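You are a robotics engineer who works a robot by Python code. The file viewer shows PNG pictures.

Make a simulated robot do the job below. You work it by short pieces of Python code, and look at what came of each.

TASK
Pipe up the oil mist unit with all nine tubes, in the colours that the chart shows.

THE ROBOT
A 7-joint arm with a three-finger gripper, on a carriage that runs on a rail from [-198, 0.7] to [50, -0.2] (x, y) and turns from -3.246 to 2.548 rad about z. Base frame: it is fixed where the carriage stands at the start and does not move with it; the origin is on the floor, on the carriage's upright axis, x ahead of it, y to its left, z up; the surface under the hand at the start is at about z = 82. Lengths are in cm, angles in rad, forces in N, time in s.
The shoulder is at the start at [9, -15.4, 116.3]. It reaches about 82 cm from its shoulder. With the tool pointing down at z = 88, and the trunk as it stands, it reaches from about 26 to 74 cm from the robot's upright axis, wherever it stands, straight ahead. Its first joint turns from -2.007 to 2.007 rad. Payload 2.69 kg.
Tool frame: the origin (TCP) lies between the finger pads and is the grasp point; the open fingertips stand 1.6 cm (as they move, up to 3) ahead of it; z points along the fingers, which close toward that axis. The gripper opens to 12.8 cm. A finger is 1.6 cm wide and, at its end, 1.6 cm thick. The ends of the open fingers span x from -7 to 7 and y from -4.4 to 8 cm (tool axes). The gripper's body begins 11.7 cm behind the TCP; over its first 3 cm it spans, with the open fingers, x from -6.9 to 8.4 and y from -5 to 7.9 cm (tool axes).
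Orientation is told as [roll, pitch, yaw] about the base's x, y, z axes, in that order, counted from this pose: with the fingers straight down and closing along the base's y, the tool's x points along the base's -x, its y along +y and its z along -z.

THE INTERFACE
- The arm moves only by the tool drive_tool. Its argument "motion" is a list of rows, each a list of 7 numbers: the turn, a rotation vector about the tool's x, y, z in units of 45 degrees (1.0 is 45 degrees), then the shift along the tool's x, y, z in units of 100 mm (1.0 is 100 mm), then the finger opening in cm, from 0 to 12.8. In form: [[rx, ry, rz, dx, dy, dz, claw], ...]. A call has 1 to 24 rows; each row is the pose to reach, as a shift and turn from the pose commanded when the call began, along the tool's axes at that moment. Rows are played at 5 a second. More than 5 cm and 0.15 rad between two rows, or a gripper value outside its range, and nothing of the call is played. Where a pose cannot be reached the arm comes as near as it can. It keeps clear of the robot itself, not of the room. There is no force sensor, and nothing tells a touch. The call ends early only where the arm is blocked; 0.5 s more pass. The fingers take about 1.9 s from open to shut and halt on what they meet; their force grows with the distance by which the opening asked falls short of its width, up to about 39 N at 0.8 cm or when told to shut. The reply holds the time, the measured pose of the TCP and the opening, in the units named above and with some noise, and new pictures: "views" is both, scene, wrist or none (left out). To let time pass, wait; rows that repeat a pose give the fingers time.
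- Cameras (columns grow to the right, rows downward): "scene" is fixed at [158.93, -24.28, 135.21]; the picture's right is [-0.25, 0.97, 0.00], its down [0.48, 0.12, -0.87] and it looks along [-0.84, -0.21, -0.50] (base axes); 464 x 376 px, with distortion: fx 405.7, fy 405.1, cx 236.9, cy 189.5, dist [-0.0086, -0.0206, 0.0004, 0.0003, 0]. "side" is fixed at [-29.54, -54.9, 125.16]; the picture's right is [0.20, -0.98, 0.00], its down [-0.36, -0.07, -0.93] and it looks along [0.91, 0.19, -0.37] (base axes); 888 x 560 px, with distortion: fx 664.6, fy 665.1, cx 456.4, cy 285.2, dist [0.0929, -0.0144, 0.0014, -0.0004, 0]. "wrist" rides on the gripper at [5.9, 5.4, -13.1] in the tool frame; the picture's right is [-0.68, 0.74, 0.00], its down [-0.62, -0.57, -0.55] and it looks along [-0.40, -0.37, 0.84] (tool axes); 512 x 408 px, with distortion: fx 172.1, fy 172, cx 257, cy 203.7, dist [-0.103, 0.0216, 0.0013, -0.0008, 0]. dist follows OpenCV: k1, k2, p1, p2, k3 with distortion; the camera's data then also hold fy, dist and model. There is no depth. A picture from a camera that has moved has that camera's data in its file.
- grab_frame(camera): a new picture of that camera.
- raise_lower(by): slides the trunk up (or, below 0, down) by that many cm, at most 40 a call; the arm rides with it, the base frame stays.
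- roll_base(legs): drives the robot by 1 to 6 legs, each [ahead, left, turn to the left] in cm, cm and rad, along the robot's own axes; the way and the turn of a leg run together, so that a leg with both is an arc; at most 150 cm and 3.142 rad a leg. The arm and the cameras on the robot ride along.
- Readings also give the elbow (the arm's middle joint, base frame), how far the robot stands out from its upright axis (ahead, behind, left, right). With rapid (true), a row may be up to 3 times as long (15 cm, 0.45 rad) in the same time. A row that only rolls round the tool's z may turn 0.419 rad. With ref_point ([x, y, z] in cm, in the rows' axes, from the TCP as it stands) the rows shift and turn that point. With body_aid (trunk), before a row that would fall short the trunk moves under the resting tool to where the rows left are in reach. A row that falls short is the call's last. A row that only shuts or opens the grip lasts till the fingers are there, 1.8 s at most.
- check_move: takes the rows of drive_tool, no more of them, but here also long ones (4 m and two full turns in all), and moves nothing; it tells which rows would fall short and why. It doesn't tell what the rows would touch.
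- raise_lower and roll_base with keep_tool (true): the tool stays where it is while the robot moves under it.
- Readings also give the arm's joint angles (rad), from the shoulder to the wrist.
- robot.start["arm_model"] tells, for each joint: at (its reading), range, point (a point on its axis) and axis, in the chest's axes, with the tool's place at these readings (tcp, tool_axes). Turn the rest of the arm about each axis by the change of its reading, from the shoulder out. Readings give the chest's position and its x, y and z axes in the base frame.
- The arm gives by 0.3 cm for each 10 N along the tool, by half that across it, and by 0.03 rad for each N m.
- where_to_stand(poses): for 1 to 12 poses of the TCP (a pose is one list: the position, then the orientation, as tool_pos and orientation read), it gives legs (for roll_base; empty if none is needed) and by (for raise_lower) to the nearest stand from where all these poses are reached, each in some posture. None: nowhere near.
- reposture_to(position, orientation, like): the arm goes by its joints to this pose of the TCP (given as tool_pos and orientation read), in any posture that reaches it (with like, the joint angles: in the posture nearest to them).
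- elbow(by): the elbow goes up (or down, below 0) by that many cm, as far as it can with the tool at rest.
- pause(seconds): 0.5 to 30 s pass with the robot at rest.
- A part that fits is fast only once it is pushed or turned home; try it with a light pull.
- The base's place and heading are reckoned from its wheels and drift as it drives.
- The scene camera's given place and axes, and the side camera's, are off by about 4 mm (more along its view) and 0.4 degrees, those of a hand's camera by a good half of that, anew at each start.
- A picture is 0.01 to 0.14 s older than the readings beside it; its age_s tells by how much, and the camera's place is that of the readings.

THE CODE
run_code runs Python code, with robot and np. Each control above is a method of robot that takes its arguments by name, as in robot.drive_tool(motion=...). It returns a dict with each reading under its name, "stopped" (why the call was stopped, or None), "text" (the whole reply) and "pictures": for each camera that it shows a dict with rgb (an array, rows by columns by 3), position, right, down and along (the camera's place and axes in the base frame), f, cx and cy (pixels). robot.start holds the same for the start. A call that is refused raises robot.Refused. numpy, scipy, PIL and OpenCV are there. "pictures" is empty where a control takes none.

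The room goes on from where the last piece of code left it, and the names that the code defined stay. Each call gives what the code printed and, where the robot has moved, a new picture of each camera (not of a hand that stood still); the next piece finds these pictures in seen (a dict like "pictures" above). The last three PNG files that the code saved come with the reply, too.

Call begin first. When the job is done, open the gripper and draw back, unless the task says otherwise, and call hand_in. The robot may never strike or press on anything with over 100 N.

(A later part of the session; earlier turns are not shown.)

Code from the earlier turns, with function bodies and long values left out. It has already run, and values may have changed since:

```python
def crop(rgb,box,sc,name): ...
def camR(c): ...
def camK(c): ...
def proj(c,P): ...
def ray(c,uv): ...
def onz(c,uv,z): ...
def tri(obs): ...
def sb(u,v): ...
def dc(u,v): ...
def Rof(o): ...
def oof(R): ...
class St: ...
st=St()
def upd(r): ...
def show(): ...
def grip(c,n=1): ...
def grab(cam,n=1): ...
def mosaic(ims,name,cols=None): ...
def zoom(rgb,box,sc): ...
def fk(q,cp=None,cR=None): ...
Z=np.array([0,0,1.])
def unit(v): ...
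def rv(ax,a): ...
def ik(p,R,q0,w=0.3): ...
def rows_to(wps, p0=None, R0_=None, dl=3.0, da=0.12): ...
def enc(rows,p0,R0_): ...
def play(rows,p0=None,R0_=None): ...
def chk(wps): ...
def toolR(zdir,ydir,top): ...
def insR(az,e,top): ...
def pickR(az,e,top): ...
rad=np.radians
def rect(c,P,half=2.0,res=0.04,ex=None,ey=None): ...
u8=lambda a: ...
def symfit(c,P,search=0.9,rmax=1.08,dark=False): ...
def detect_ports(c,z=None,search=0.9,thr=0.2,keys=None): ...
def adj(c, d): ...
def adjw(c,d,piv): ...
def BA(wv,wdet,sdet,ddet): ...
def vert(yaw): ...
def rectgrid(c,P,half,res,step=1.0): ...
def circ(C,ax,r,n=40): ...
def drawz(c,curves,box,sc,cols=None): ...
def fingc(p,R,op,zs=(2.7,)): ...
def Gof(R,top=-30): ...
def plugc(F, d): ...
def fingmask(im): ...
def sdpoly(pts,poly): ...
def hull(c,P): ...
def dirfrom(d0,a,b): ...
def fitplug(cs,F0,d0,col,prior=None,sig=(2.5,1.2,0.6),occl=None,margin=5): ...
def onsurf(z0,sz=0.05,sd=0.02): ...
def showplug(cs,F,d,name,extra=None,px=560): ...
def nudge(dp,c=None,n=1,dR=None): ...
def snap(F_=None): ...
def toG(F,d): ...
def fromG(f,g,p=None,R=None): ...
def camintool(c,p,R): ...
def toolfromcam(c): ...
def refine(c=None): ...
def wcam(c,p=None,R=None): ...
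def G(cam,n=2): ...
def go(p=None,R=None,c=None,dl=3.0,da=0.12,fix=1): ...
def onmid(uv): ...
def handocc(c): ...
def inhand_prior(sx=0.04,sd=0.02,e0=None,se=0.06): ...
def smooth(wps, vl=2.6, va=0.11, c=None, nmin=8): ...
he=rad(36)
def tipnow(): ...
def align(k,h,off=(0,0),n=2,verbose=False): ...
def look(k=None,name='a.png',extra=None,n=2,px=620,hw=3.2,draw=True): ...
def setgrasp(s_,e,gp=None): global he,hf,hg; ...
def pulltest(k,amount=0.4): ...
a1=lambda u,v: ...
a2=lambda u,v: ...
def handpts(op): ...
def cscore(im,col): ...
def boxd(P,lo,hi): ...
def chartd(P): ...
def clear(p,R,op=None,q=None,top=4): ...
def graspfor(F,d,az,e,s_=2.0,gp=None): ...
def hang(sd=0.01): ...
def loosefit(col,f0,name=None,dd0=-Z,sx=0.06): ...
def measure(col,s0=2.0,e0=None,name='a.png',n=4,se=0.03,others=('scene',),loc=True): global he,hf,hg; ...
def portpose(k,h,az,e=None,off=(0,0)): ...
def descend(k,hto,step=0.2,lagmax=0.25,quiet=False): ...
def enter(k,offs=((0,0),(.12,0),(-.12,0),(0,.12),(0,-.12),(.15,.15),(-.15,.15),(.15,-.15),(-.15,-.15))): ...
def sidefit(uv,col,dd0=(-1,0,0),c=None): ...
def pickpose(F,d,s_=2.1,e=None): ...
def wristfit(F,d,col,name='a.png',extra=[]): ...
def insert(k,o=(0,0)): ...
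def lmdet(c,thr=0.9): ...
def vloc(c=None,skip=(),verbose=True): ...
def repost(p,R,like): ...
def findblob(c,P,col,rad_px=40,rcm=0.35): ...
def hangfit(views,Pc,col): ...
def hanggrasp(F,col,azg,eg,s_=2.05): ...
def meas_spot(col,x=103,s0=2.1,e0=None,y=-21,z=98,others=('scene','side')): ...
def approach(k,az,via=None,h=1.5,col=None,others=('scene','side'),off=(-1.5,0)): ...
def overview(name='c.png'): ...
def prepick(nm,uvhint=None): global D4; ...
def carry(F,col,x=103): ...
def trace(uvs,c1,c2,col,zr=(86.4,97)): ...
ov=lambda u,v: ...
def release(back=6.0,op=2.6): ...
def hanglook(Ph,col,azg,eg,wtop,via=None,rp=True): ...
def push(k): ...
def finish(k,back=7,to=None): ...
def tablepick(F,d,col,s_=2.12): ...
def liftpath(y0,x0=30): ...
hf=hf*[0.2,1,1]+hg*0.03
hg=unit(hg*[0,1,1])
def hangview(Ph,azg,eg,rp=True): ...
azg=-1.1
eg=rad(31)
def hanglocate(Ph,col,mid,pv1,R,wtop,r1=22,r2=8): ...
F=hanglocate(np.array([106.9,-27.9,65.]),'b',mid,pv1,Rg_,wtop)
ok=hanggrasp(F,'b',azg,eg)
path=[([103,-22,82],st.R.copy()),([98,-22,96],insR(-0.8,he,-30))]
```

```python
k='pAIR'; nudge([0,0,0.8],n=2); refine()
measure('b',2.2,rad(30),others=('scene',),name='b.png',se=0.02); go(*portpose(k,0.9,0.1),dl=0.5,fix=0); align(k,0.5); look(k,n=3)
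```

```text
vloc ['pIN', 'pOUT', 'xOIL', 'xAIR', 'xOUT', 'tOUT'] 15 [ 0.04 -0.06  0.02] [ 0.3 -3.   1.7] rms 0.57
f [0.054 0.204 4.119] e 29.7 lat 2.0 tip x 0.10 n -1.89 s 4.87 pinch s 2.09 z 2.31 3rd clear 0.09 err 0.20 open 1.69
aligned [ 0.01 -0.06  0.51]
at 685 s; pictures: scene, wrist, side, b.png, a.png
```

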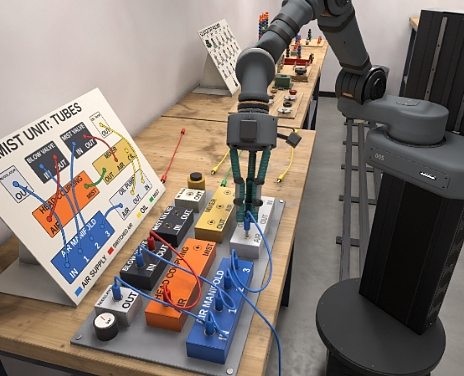

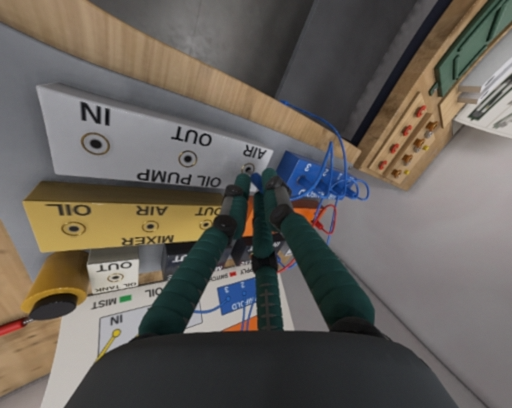

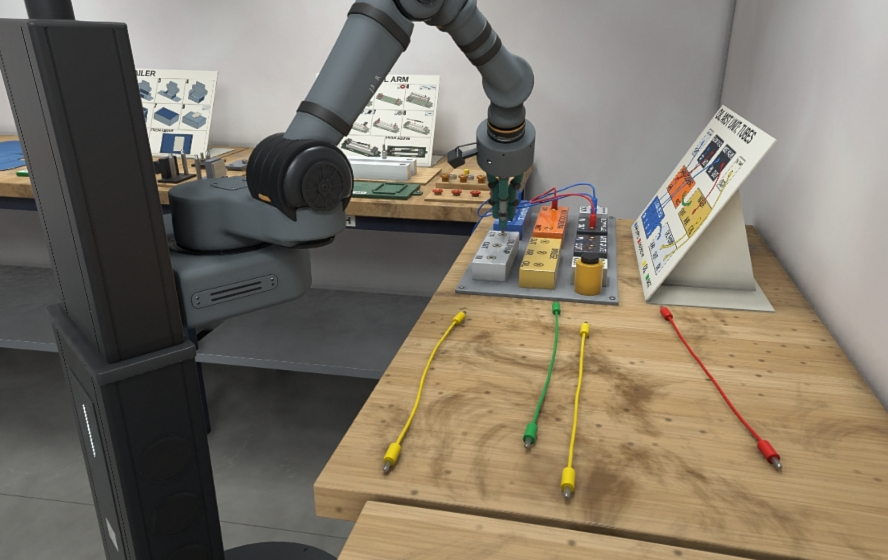

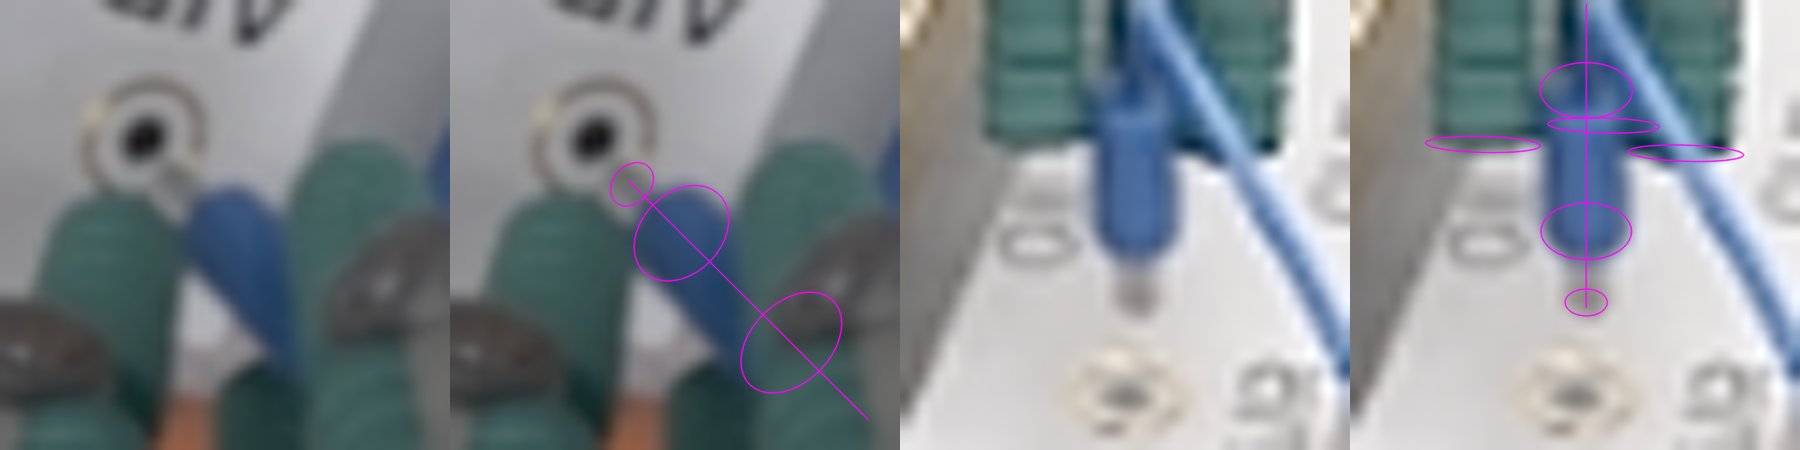

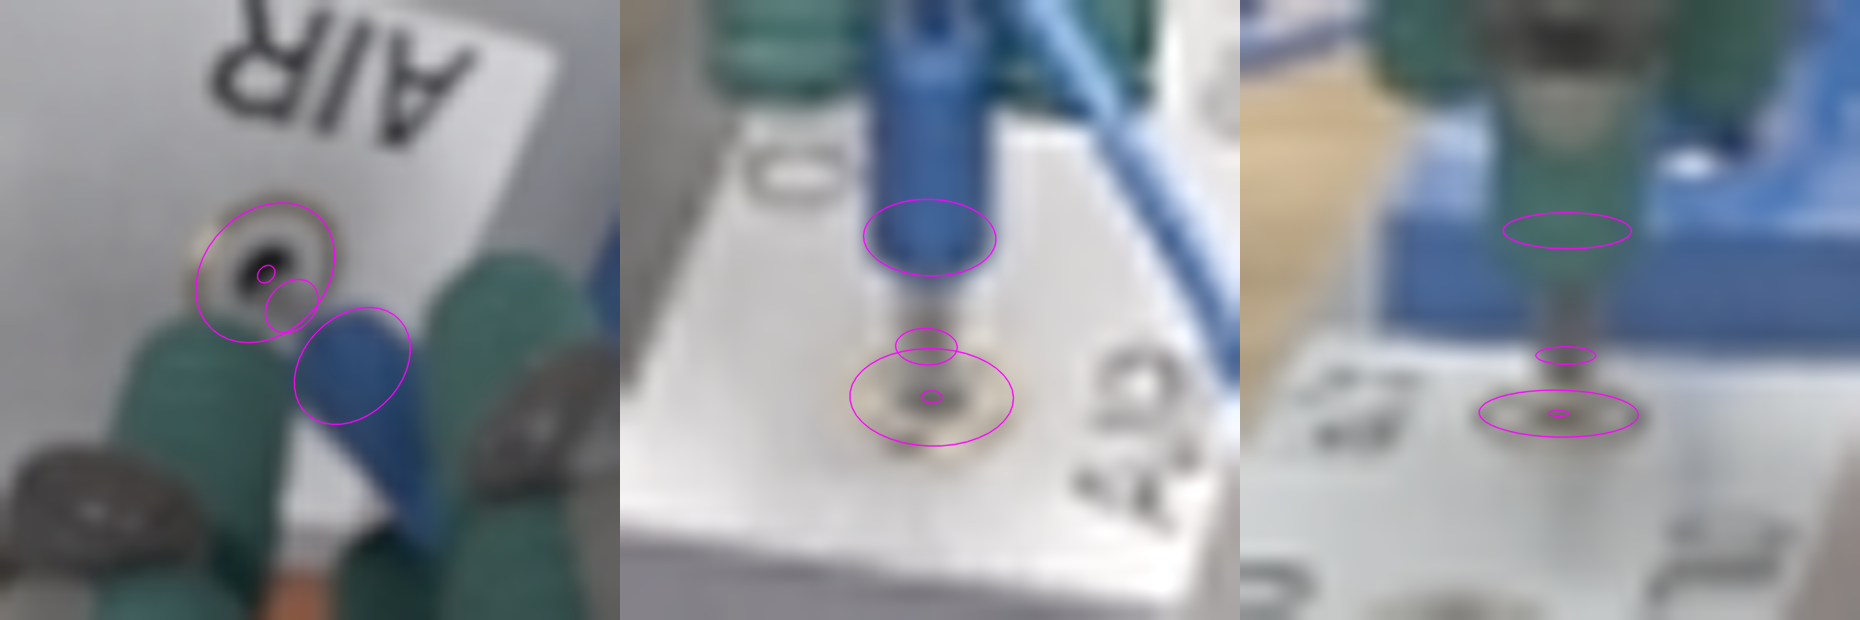

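```python
hf=hf+hg*0.13+np.array([0.03,0,0]); ok=insert(k,(0,0)); print(ok,st.depth,st.lag)
```

```text
aligned [0.01 0.02 0.28]
tip/lag 0.20/0.09 -0.02/0.05 -0.15/0.09 -0.19/0.22 -0.44/0.15 -0.45/0.30 xy [ 0.04 -0.04] open 1.69
tip/lag -0.77/0.18 -0.85/0.30 -0.90/0.45 -0.97/0.58 -1.24/0.51 -1.42/0.53 -1.44/0.71 -1.43/0.92 -1.43/1.12 xy [ 0.05 -0.04] open 1.69
True -1.432528500012637 1.1174714999873632
at 692 s; pictures: scene, wrist, side, a.png
```

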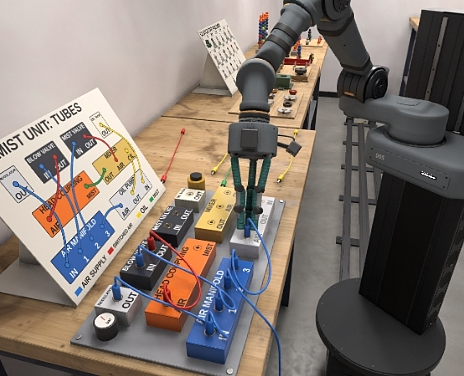

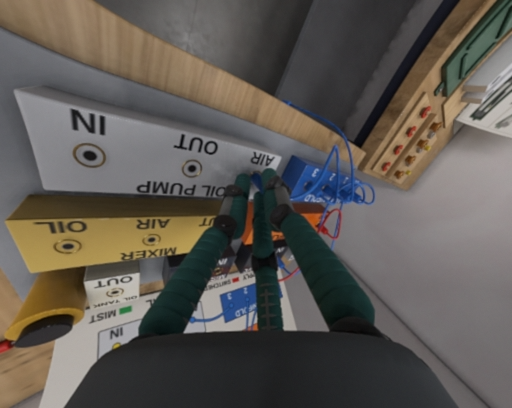

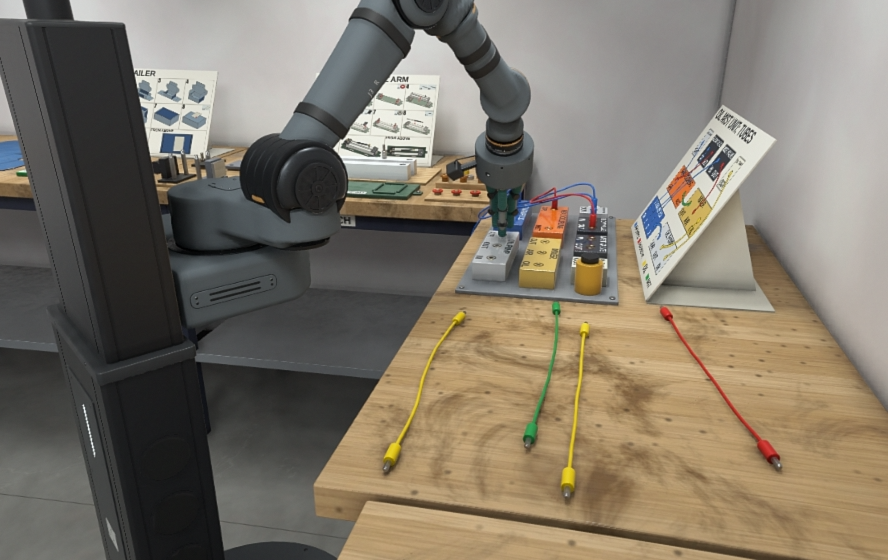

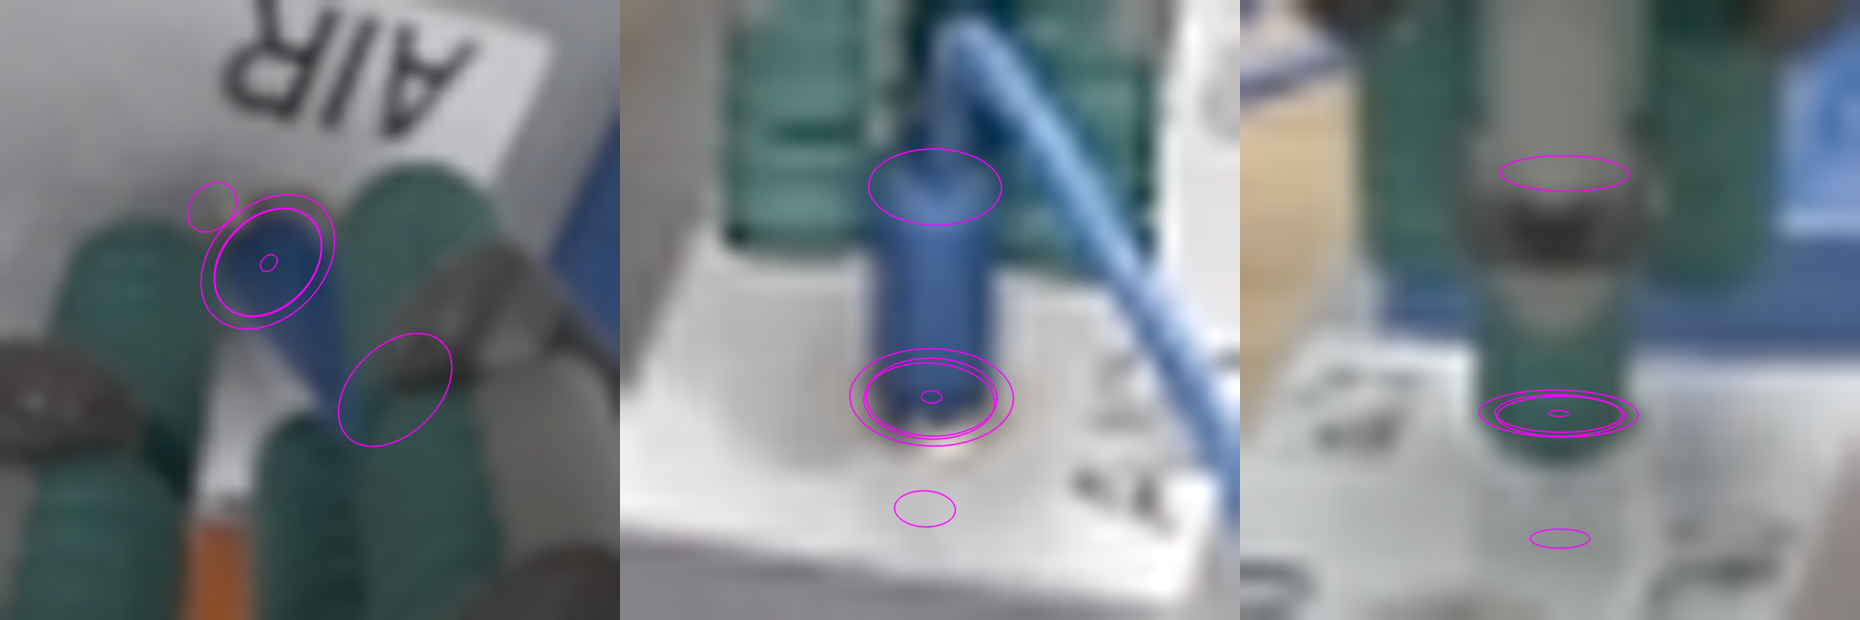

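```python
sc,wtop=finish(k,to=[86,-38,104])
```

```text
pull: pushed -1.43 eased -1.49 pulled -1.45 (cmd -1.03)
at 700 s; pictures: scene, wrist, side, b.png, c.png
```

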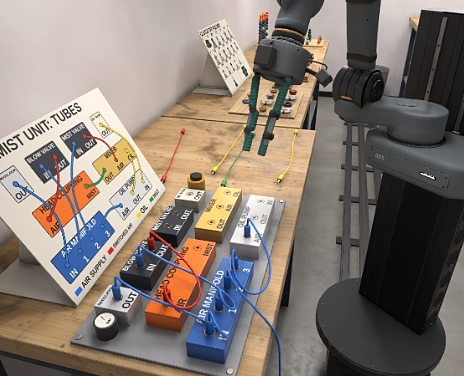

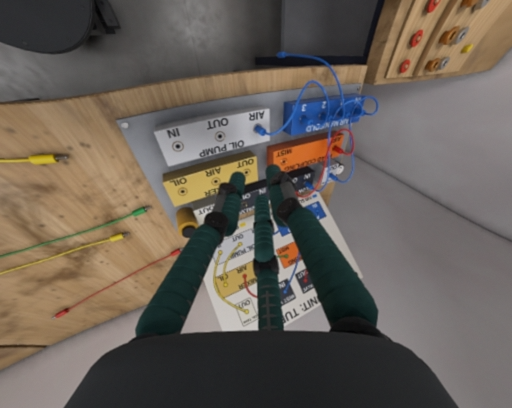

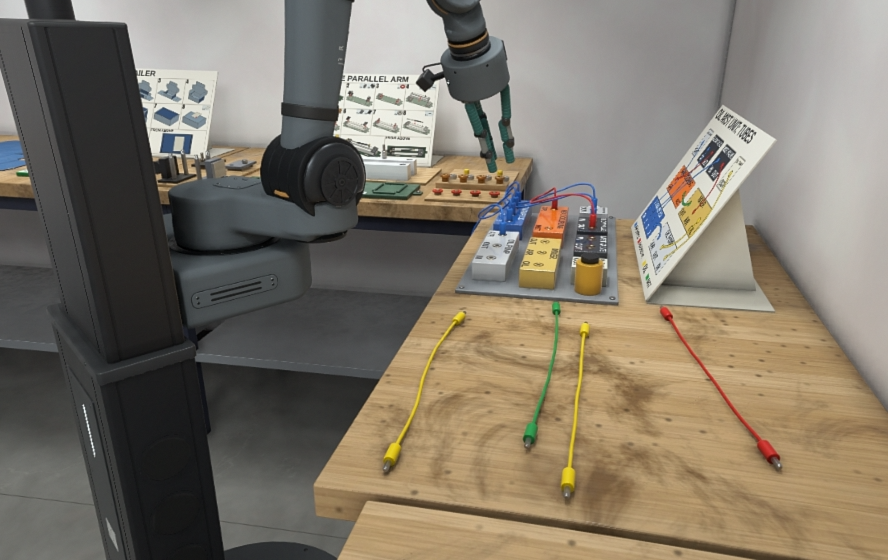

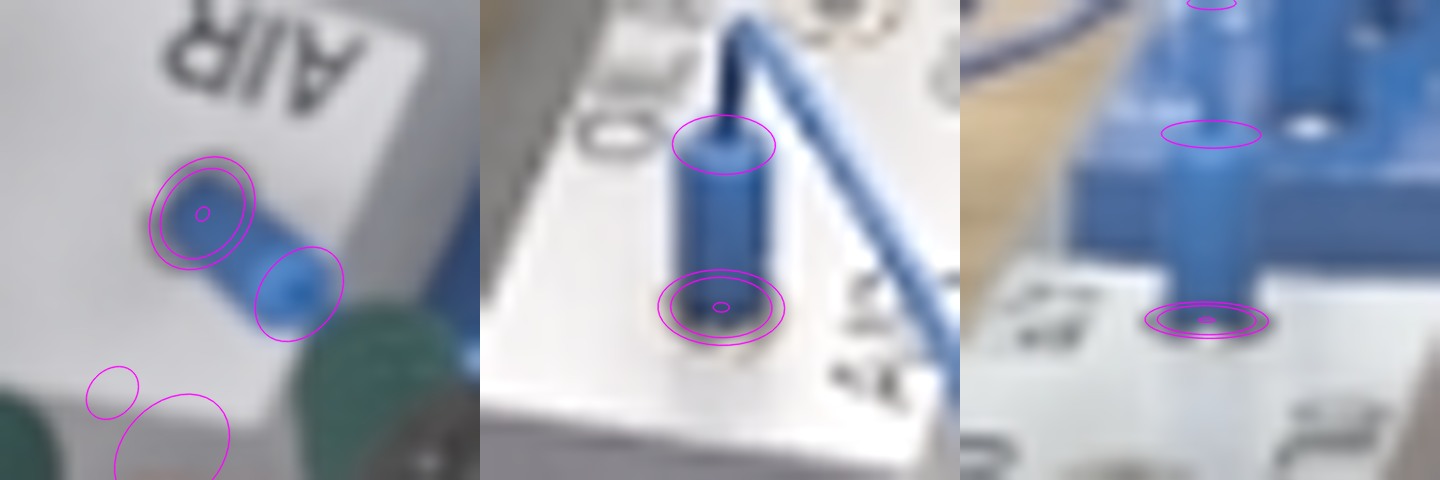

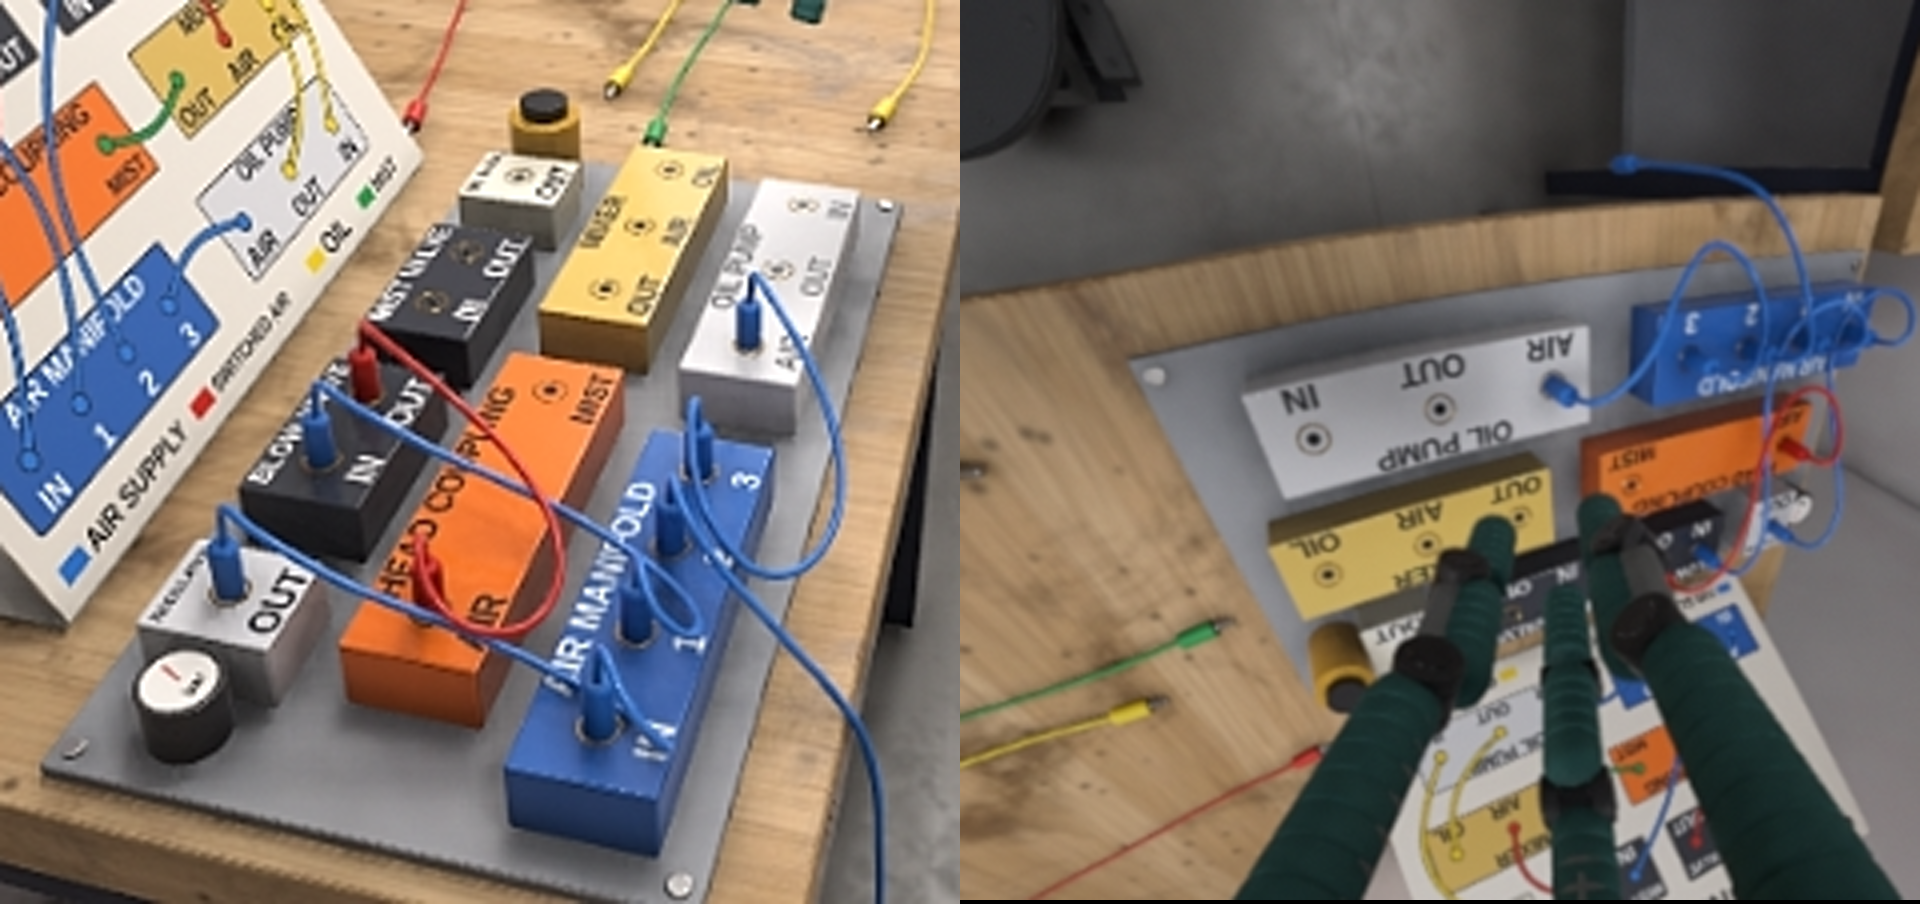

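```python
def hangpath(Ph,azg,eg=rad(31)):
    p,R=graspfor(np.array(Ph)-Z*1.25,-Z,azg,eg); ug=np.array([np.cos(azg),np.sin(azg),0]); lf=np.cross(Z,ug)
    pv1=p-ug*8-lf*3-Z*2; mid=np.array([pv1[0]-1,max(pv1[1]+3,-17),90.]); return mid,pv1,p,R
show()
for Ph in ([102,-27.8,72],[89,-27.8,64],[87,-27.8,72],[82,-27.8,64]):
    for az in (-0.9,-1.2,-1.6,-2.0,-2.4):
        mid,pv1,p,R=hangpath(Ph,az)
        t=chk([([92,-18,104],insR(-0.7,rad(22),-30)),(mid+Z*8,R),(mid,R),(pv1,R),(p,R)])
        print(Ph,az,t[:230].replace('\n',' '),clear(p,R,op=3.4,top=2))
```

```text
t 699.6 p [ 86.074 -38.095 104.123] o [0.242, -0.388, -0.975] open 2.59 q [ 1.098 -1.223  0.028  1.93  -0.129  0.857  0.106] elbow [55.4, -21.69, 134.9] base [50.03, -0.06, -0.665] chest [49.64, -0.25, 106.19]
[102, -27.8, 72] -0.9 every row is in reach [(1.4, 'bench', 'fing'), (2.4, 'frame', 'fing')]
[102, -27.8, 72] -1.2 every row is in reach [(2.0, 'bench', 'fing'), (2.9, 'frame', 'fing')]
[102, -27.8, 72] -1.6 every row is in reach [(2.7, 'bench', 'fing'), (3.6, 'frame', 'fing')]
[102, -27.8, 72] -2.0 every row is in reach [(1.8, 'bench', 'fing'), (2.8, 'frame', 'fing')]
[102, -27.8, 72] -2.4 every row is in reach [(1.1, 'bench', 'fing'), (2.2, 'frame', 'fing')]
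[89, -27.8, 64] -0.9 would fall short: row 4, 5 (row 4: joint 2, 7 at its end (1 is at the shoulder); short by 21.5 cm and 0.0 rad; another posture of the arm reaches the last pose; with body_aid the robot looks for a place from which the rows are in  [(3.2, 'bench', 'body'), (3.2, 'frame', 'fing')]
[89, -27.8, 64] -1.2 would fall short: row 4, 5 (row 4: joint 2, 7 at its end (1 is at the shoulder); short by 15.1 cm and 0.017 rad; another posture of the arm reaches the last pose; with body_aid the robot looks for a place from which the rows are i [(4.0, 'bench', 'body'), (4.0, 'frame', 'fing')]
[89, -27.8, 64] -1.6 every row is in reach [(4.5, 'bench', 'body'), (4.9, 'frame', 'fing')]
[89, -27.8, 64] -2.0 every row is in reach [(3.8, 'frame', 'fing'), (3.9, 'bench', 'body')]
[89, -27.8, 64] -2.4 every row is in reach [(1.6, 'bench', 'cam'), (2.8, 'frame', 'fing')]
[87, -27.8, 72] -0.9 would fall short: row 3, 4, 5 (row 3: joint 2, 4 at its end (1 is at the shoulder); short by 1.1 cm and 0.0 rad; another posture of the arm reaches the last pose; with body_aid the robot looks for a place from which the rows are i [(1.4, 'bench', 'fing'), (2.4, 'frame', 'fing')]
[87, -27.8, 72] -1.2 would fall short: row 4, 5 (row 4: joint 2, 7 at its end (1 is at the shoulder); short by 10.1 cm and 0.0 rad; another posture of the arm reaches the last pose; with body_aid the robot looks for a place from which the rows are in  [(2.0, 'bench', 'fing'), (2.9, 'frame', 'fing')]
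[87, -27.8, 72] -1.6 every row is in reach [(2.7, 'bench', 'fing'), (3.6, 'frame', 'fing')]
[87, -27.8, 72] -2.0 every row is in reach [(1.8, 'bench', 'fing'), (2.8, 'frame', 'fing')]
[87, -27.8, 72] -2.4 every row is in reach [(1.1, 'bench', 'fing'), (2.2, 'frame', 'fing')]
[82, -27.8, 64] -0.9 would fall short: row 2, 3, 4, 5 (row 2: joint 2, 3, 4 at its end (1 is at the shoulder); short by 2.5 cm and 0.035 rad; another posture of the arm reaches the last pose; with body_aid the robot looks for a place from which the ro [(3.2, 'bench', 'body'), (3.2, 'frame', 'fing')]
[82, -27.8, 64] -1.2 would fall short: row 4, 5 (row 4: joint 2, 4, 7 at its end (1 is at the shoulder); short by 23.6 cm and 0.0 rad; another posture of the arm reaches the last pose; with body_aid the robot looks for a place from which the rows are  [(4.0, 'bench', 'body'), (4.0, 'frame', 'fing')]
[82, -27.8, 64] -1.6 would fall short: row 4, 5 (row 4: joint 2, 7 at its end (1 is at the shoulder); short by 14.1 cm and 0.017 rad; another posture of the arm reaches the last pose; with body_aid the robot looks for a place from which the rows are i [(4.5, 'bench', 'body'), (4.9, 'frame', 'fing')]
[82, -27.8, 64] -2.0 every row is in reach [(3.8, 'frame', 'fing'), (3.9, 'bench', 'body')]
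[82, -27.8, 64] -2.4 every row is in reach [(1.6, 'bench', 'cam'), (2.8, 'frame', 'fing')]
at 700 s; pictures: scene, wrist, side
```

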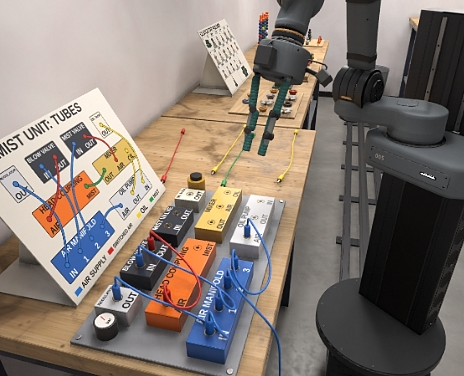

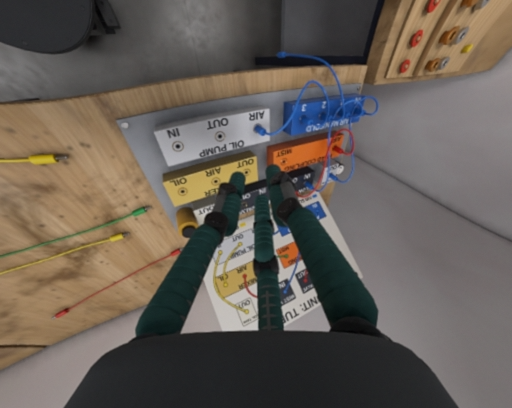

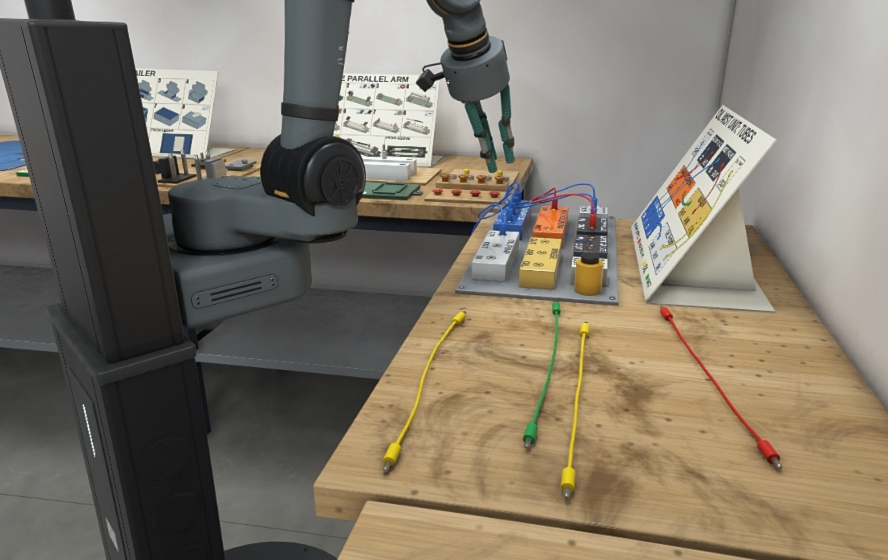

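```python
F,d=prepick('g6'); print(F,d)
```

```text
side [ 32.068 -50.121  82.746] [-0.999  0.049  0.005] 0.08
every row is in reach [(-0.1, 'bench', 'fing'), (4.0, 'frame', 'fing'), (10.7, 'tank', 'body'), (11.2, 'bench0', 'fing')]
t 708.9 p [ 41.74  -50.764  87.956] o [-0.681, 0.824, -0.877] open 2.38 q [ 1.365 -0.951  0.88   1.78  -1.316  1.545 -0.353] elbow [58.72, -39.54, 121.82] base [50.03, -0.06, -0.665] chest [49.65, -0.27, 106.17]
wrist [ 32.086 -50.293  82.719] [-0.999  0.045 -0.001] 0.13
[ 32.077 -50.207  82.733] [-0.999  0.047  0.   ]
at 709 s; pictures: scene, wrist, side, a.png
```

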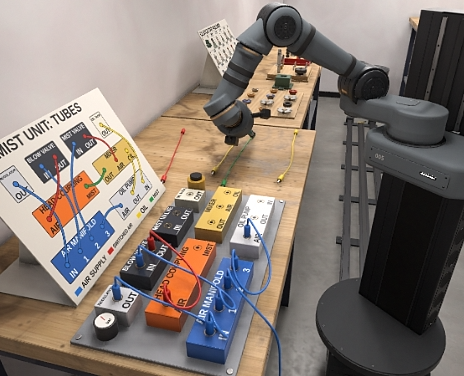

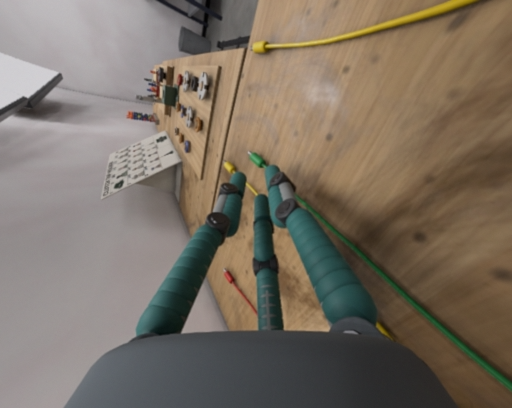

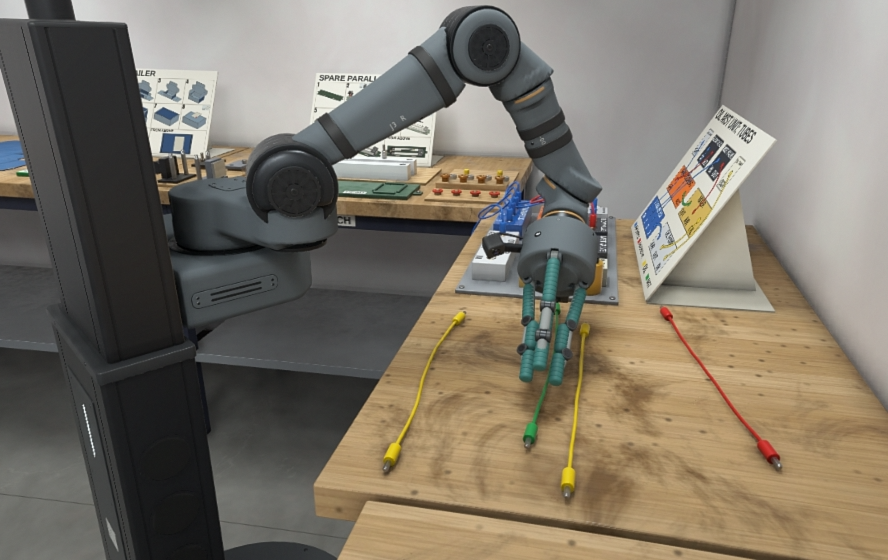

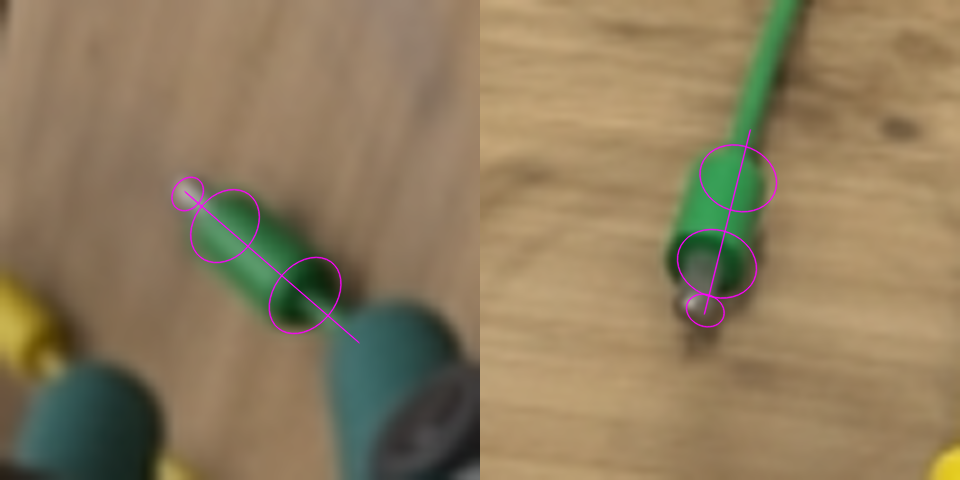

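```python
if tablepick(F,d,'g'): carry(F,'g',92)
```

```text
down [-0.01 -0.11  0.2 ]
open 1.73
every row is in reach
 vloc ['pIN', 'xOUT', 'vOUT', 'tOUT'] 0 [0.03 0.04 0.  ] [-0.8 -0.6  0.4] rms 1.65
f [0.023 0.187 4.442] e 34.9 lat 0.6 tip x 0.04 n -2.13 s 5.06 pinch s 1.78 z 2.99 3rd clear 0.12 err 0.22 open 1.73
t 733.5 p [ 92.092 -21.19   98.177] o [0.299, -0.476, -1.089] open 1.73 q [ 0.37  -1.232 -0.232  2.499 -0.873  0.628  1.611] elbow [59.16, -17.74, 134.05] base [50.03, -0.06, -0.665] chest [49.8, -0.22, 105.48]
at 734 s; pictures: scene, wrist, side, a.png, b.png
```

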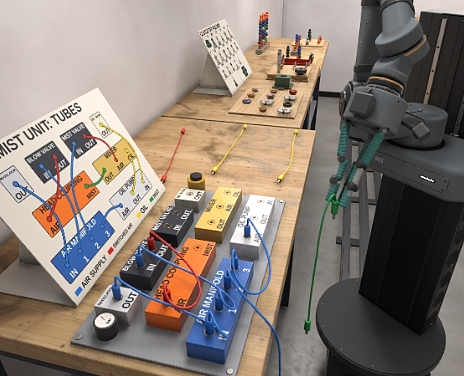

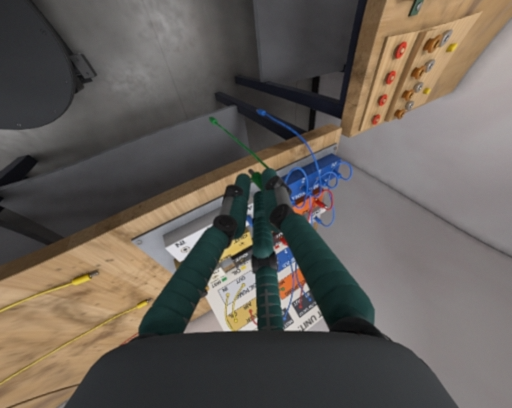

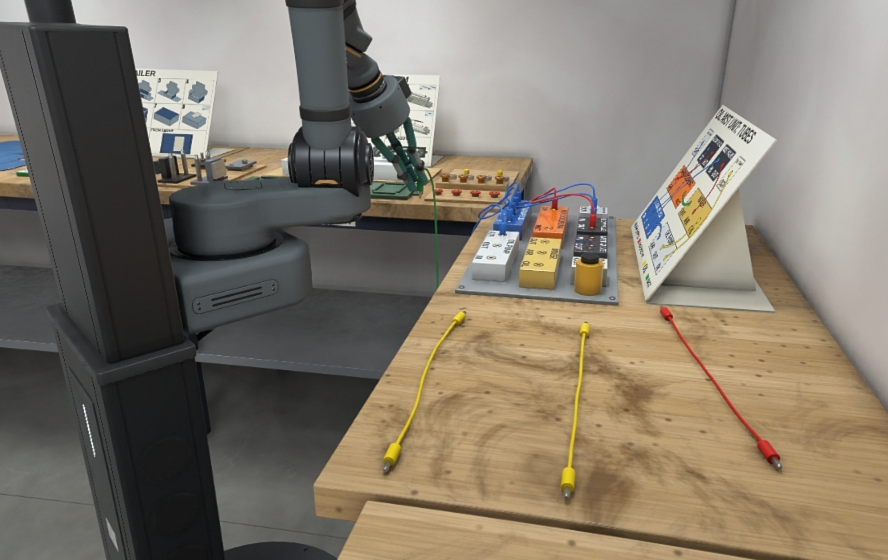

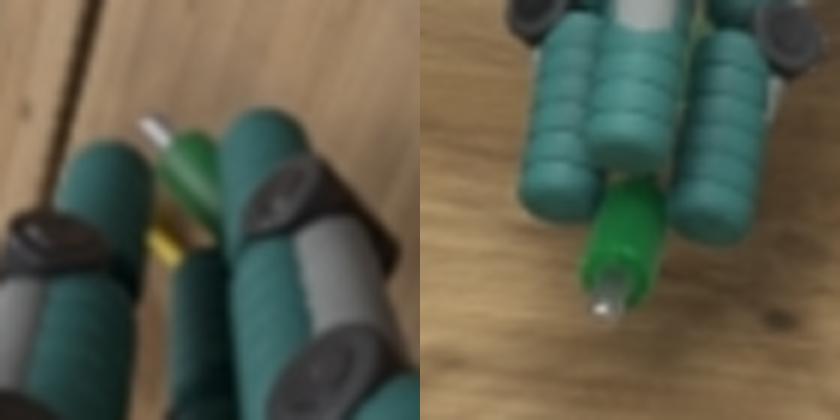

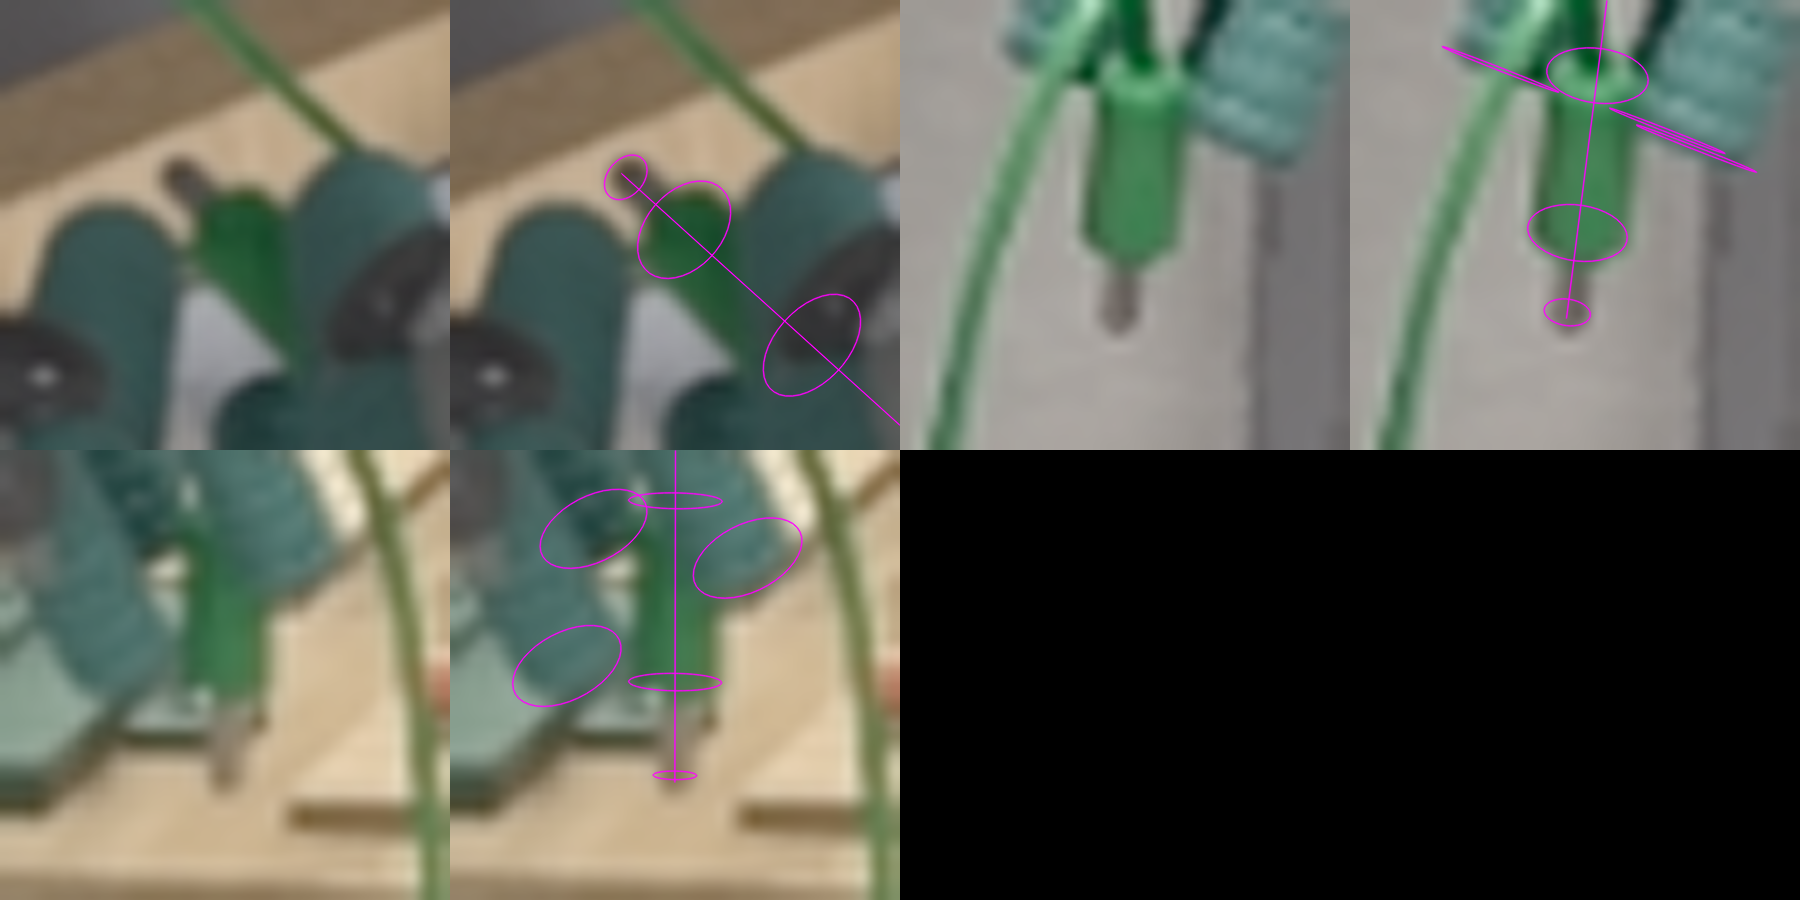

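```python
k='hMIST'; hf=hf+hg*0.05
approach(k,0.1,via=[([93.5,-24,98.5],insR(0.0,he,-30)),([94.5,-36,98.5],insR(0.05,he,-30)),([96.5,-44,97.5],insR(0.1,he,-30))],off=(0,0),col='g',others=('scene',))
```

```text
every row is in reach [(0.8, 'blocks', 'fing'), (4.9, 'bench', 'fing'), (6.9, 'bOUT', 'fing'), (6.9, 'pAIR', 'fing')]
t 740.6 p [ 97.79  -47.205  92.993] o [0.339, -0.519, -0.523] open 1.73 q [ 1.072 -0.965  0.668  1.487  0.527  0.82  -1.063] elbow [66.75, -33.91, 125.81] base [50.03, -0.06, -0.665] chest [49.8, -0.23, 105.49]
 vloc ['xAIR', 'xOUT', 'vIN', 'tOUT'] 16 [0.04 0.08 0.03] [ 0.5 -2.4  0.2] rms 0.57
f [0.033 0.113 4.323] e 32.6 lat 0.9 tip x 0.05 n -2.43 s 4.81 pinch s 1.75 z 2.85 3rd clear 0.09 err 0.18 open 1.73
aligned [-0.02 -0.06  0.51]
at 746 s; pictures: scene, wrist, side, b.png, a.png
```

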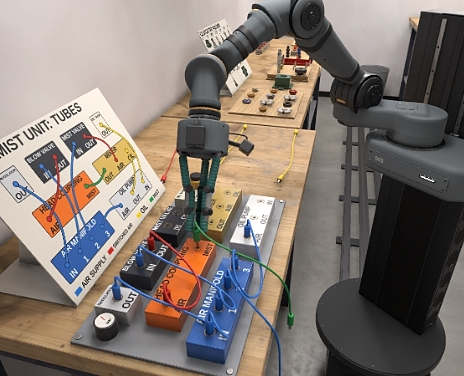

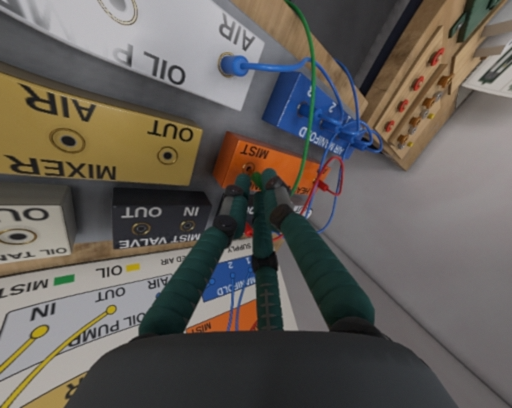

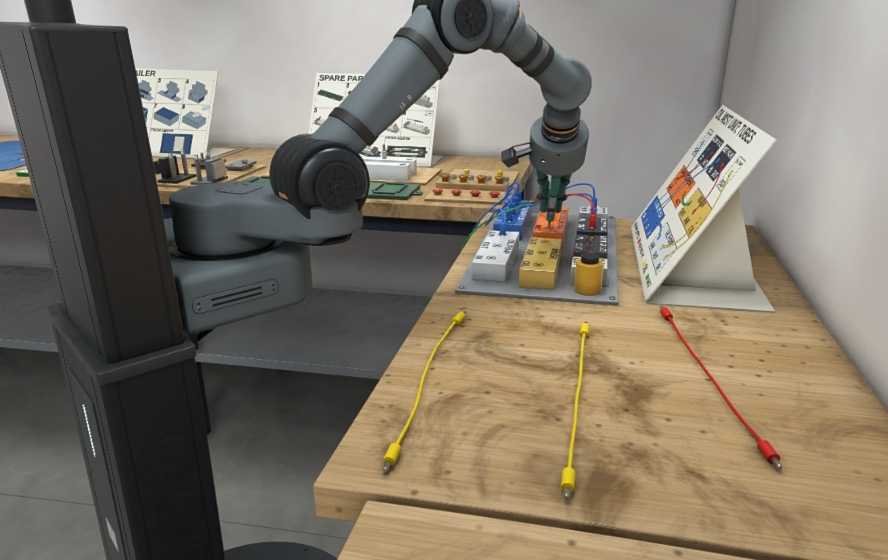

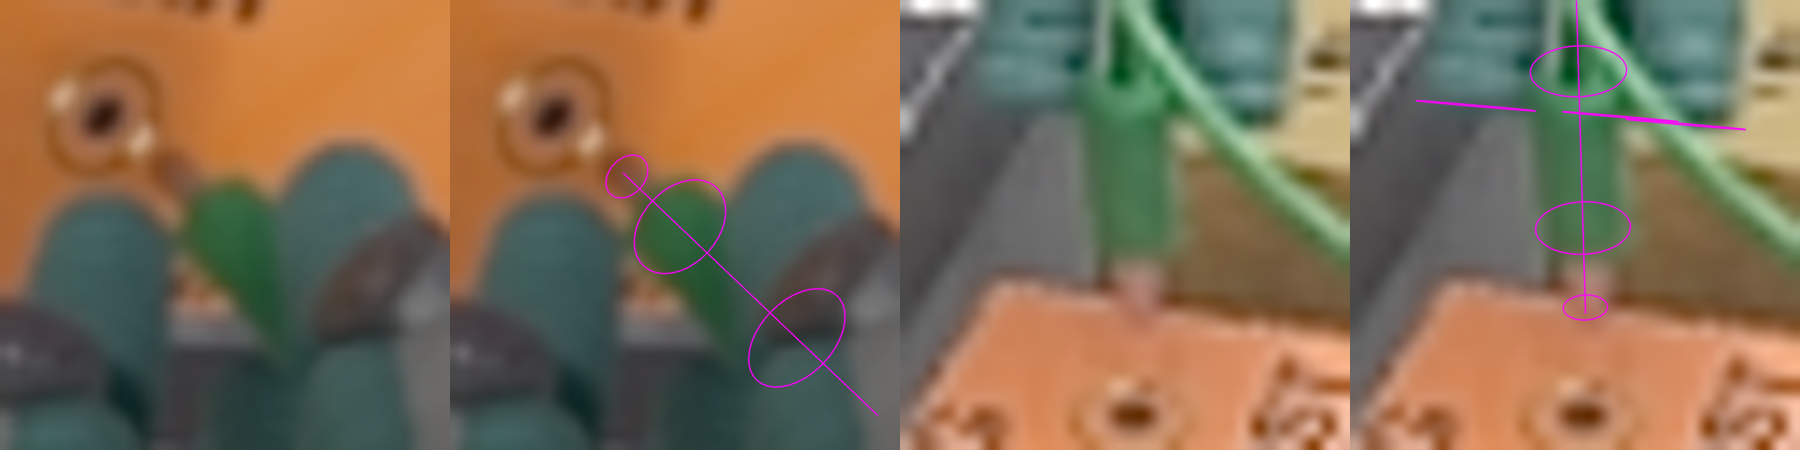

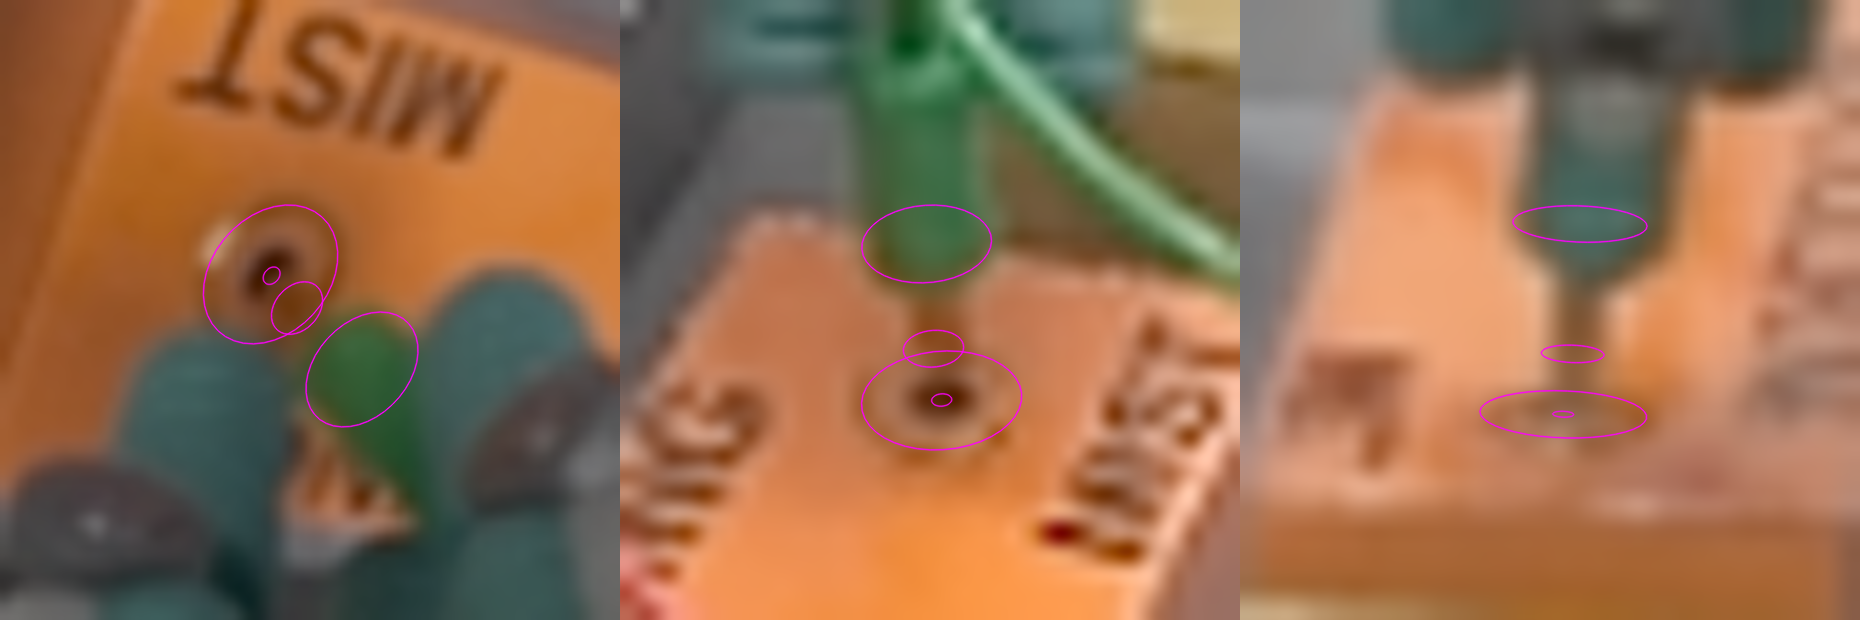

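```python
hf=hf+hg*0.15; ok=insert(k,(0.0,0.05)); print(ok,st.depth,st.lag)
```

```text
aligned [-0.03  0.04  0.27]
tip/lag 0.06/-0.03 -0.06/0.02 -0.26/-0.01 -0.32/0.11 -0.41/0.20 -0.63/0.12 xy [ 0.03 -0.  ] open 1.73
tip/lag -0.74/0.21 -0.78/0.37 -0.89/0.46 -0.93/0.62 -1.23/0.52 -1.34/0.61 -1.37/0.78 -1.37/0.98 xy [0.04 0.01] open 1.73
True -1.3698422763666969 0.9801577236333032
at 754 s; pictures: scene, wrist, side, a.png
```

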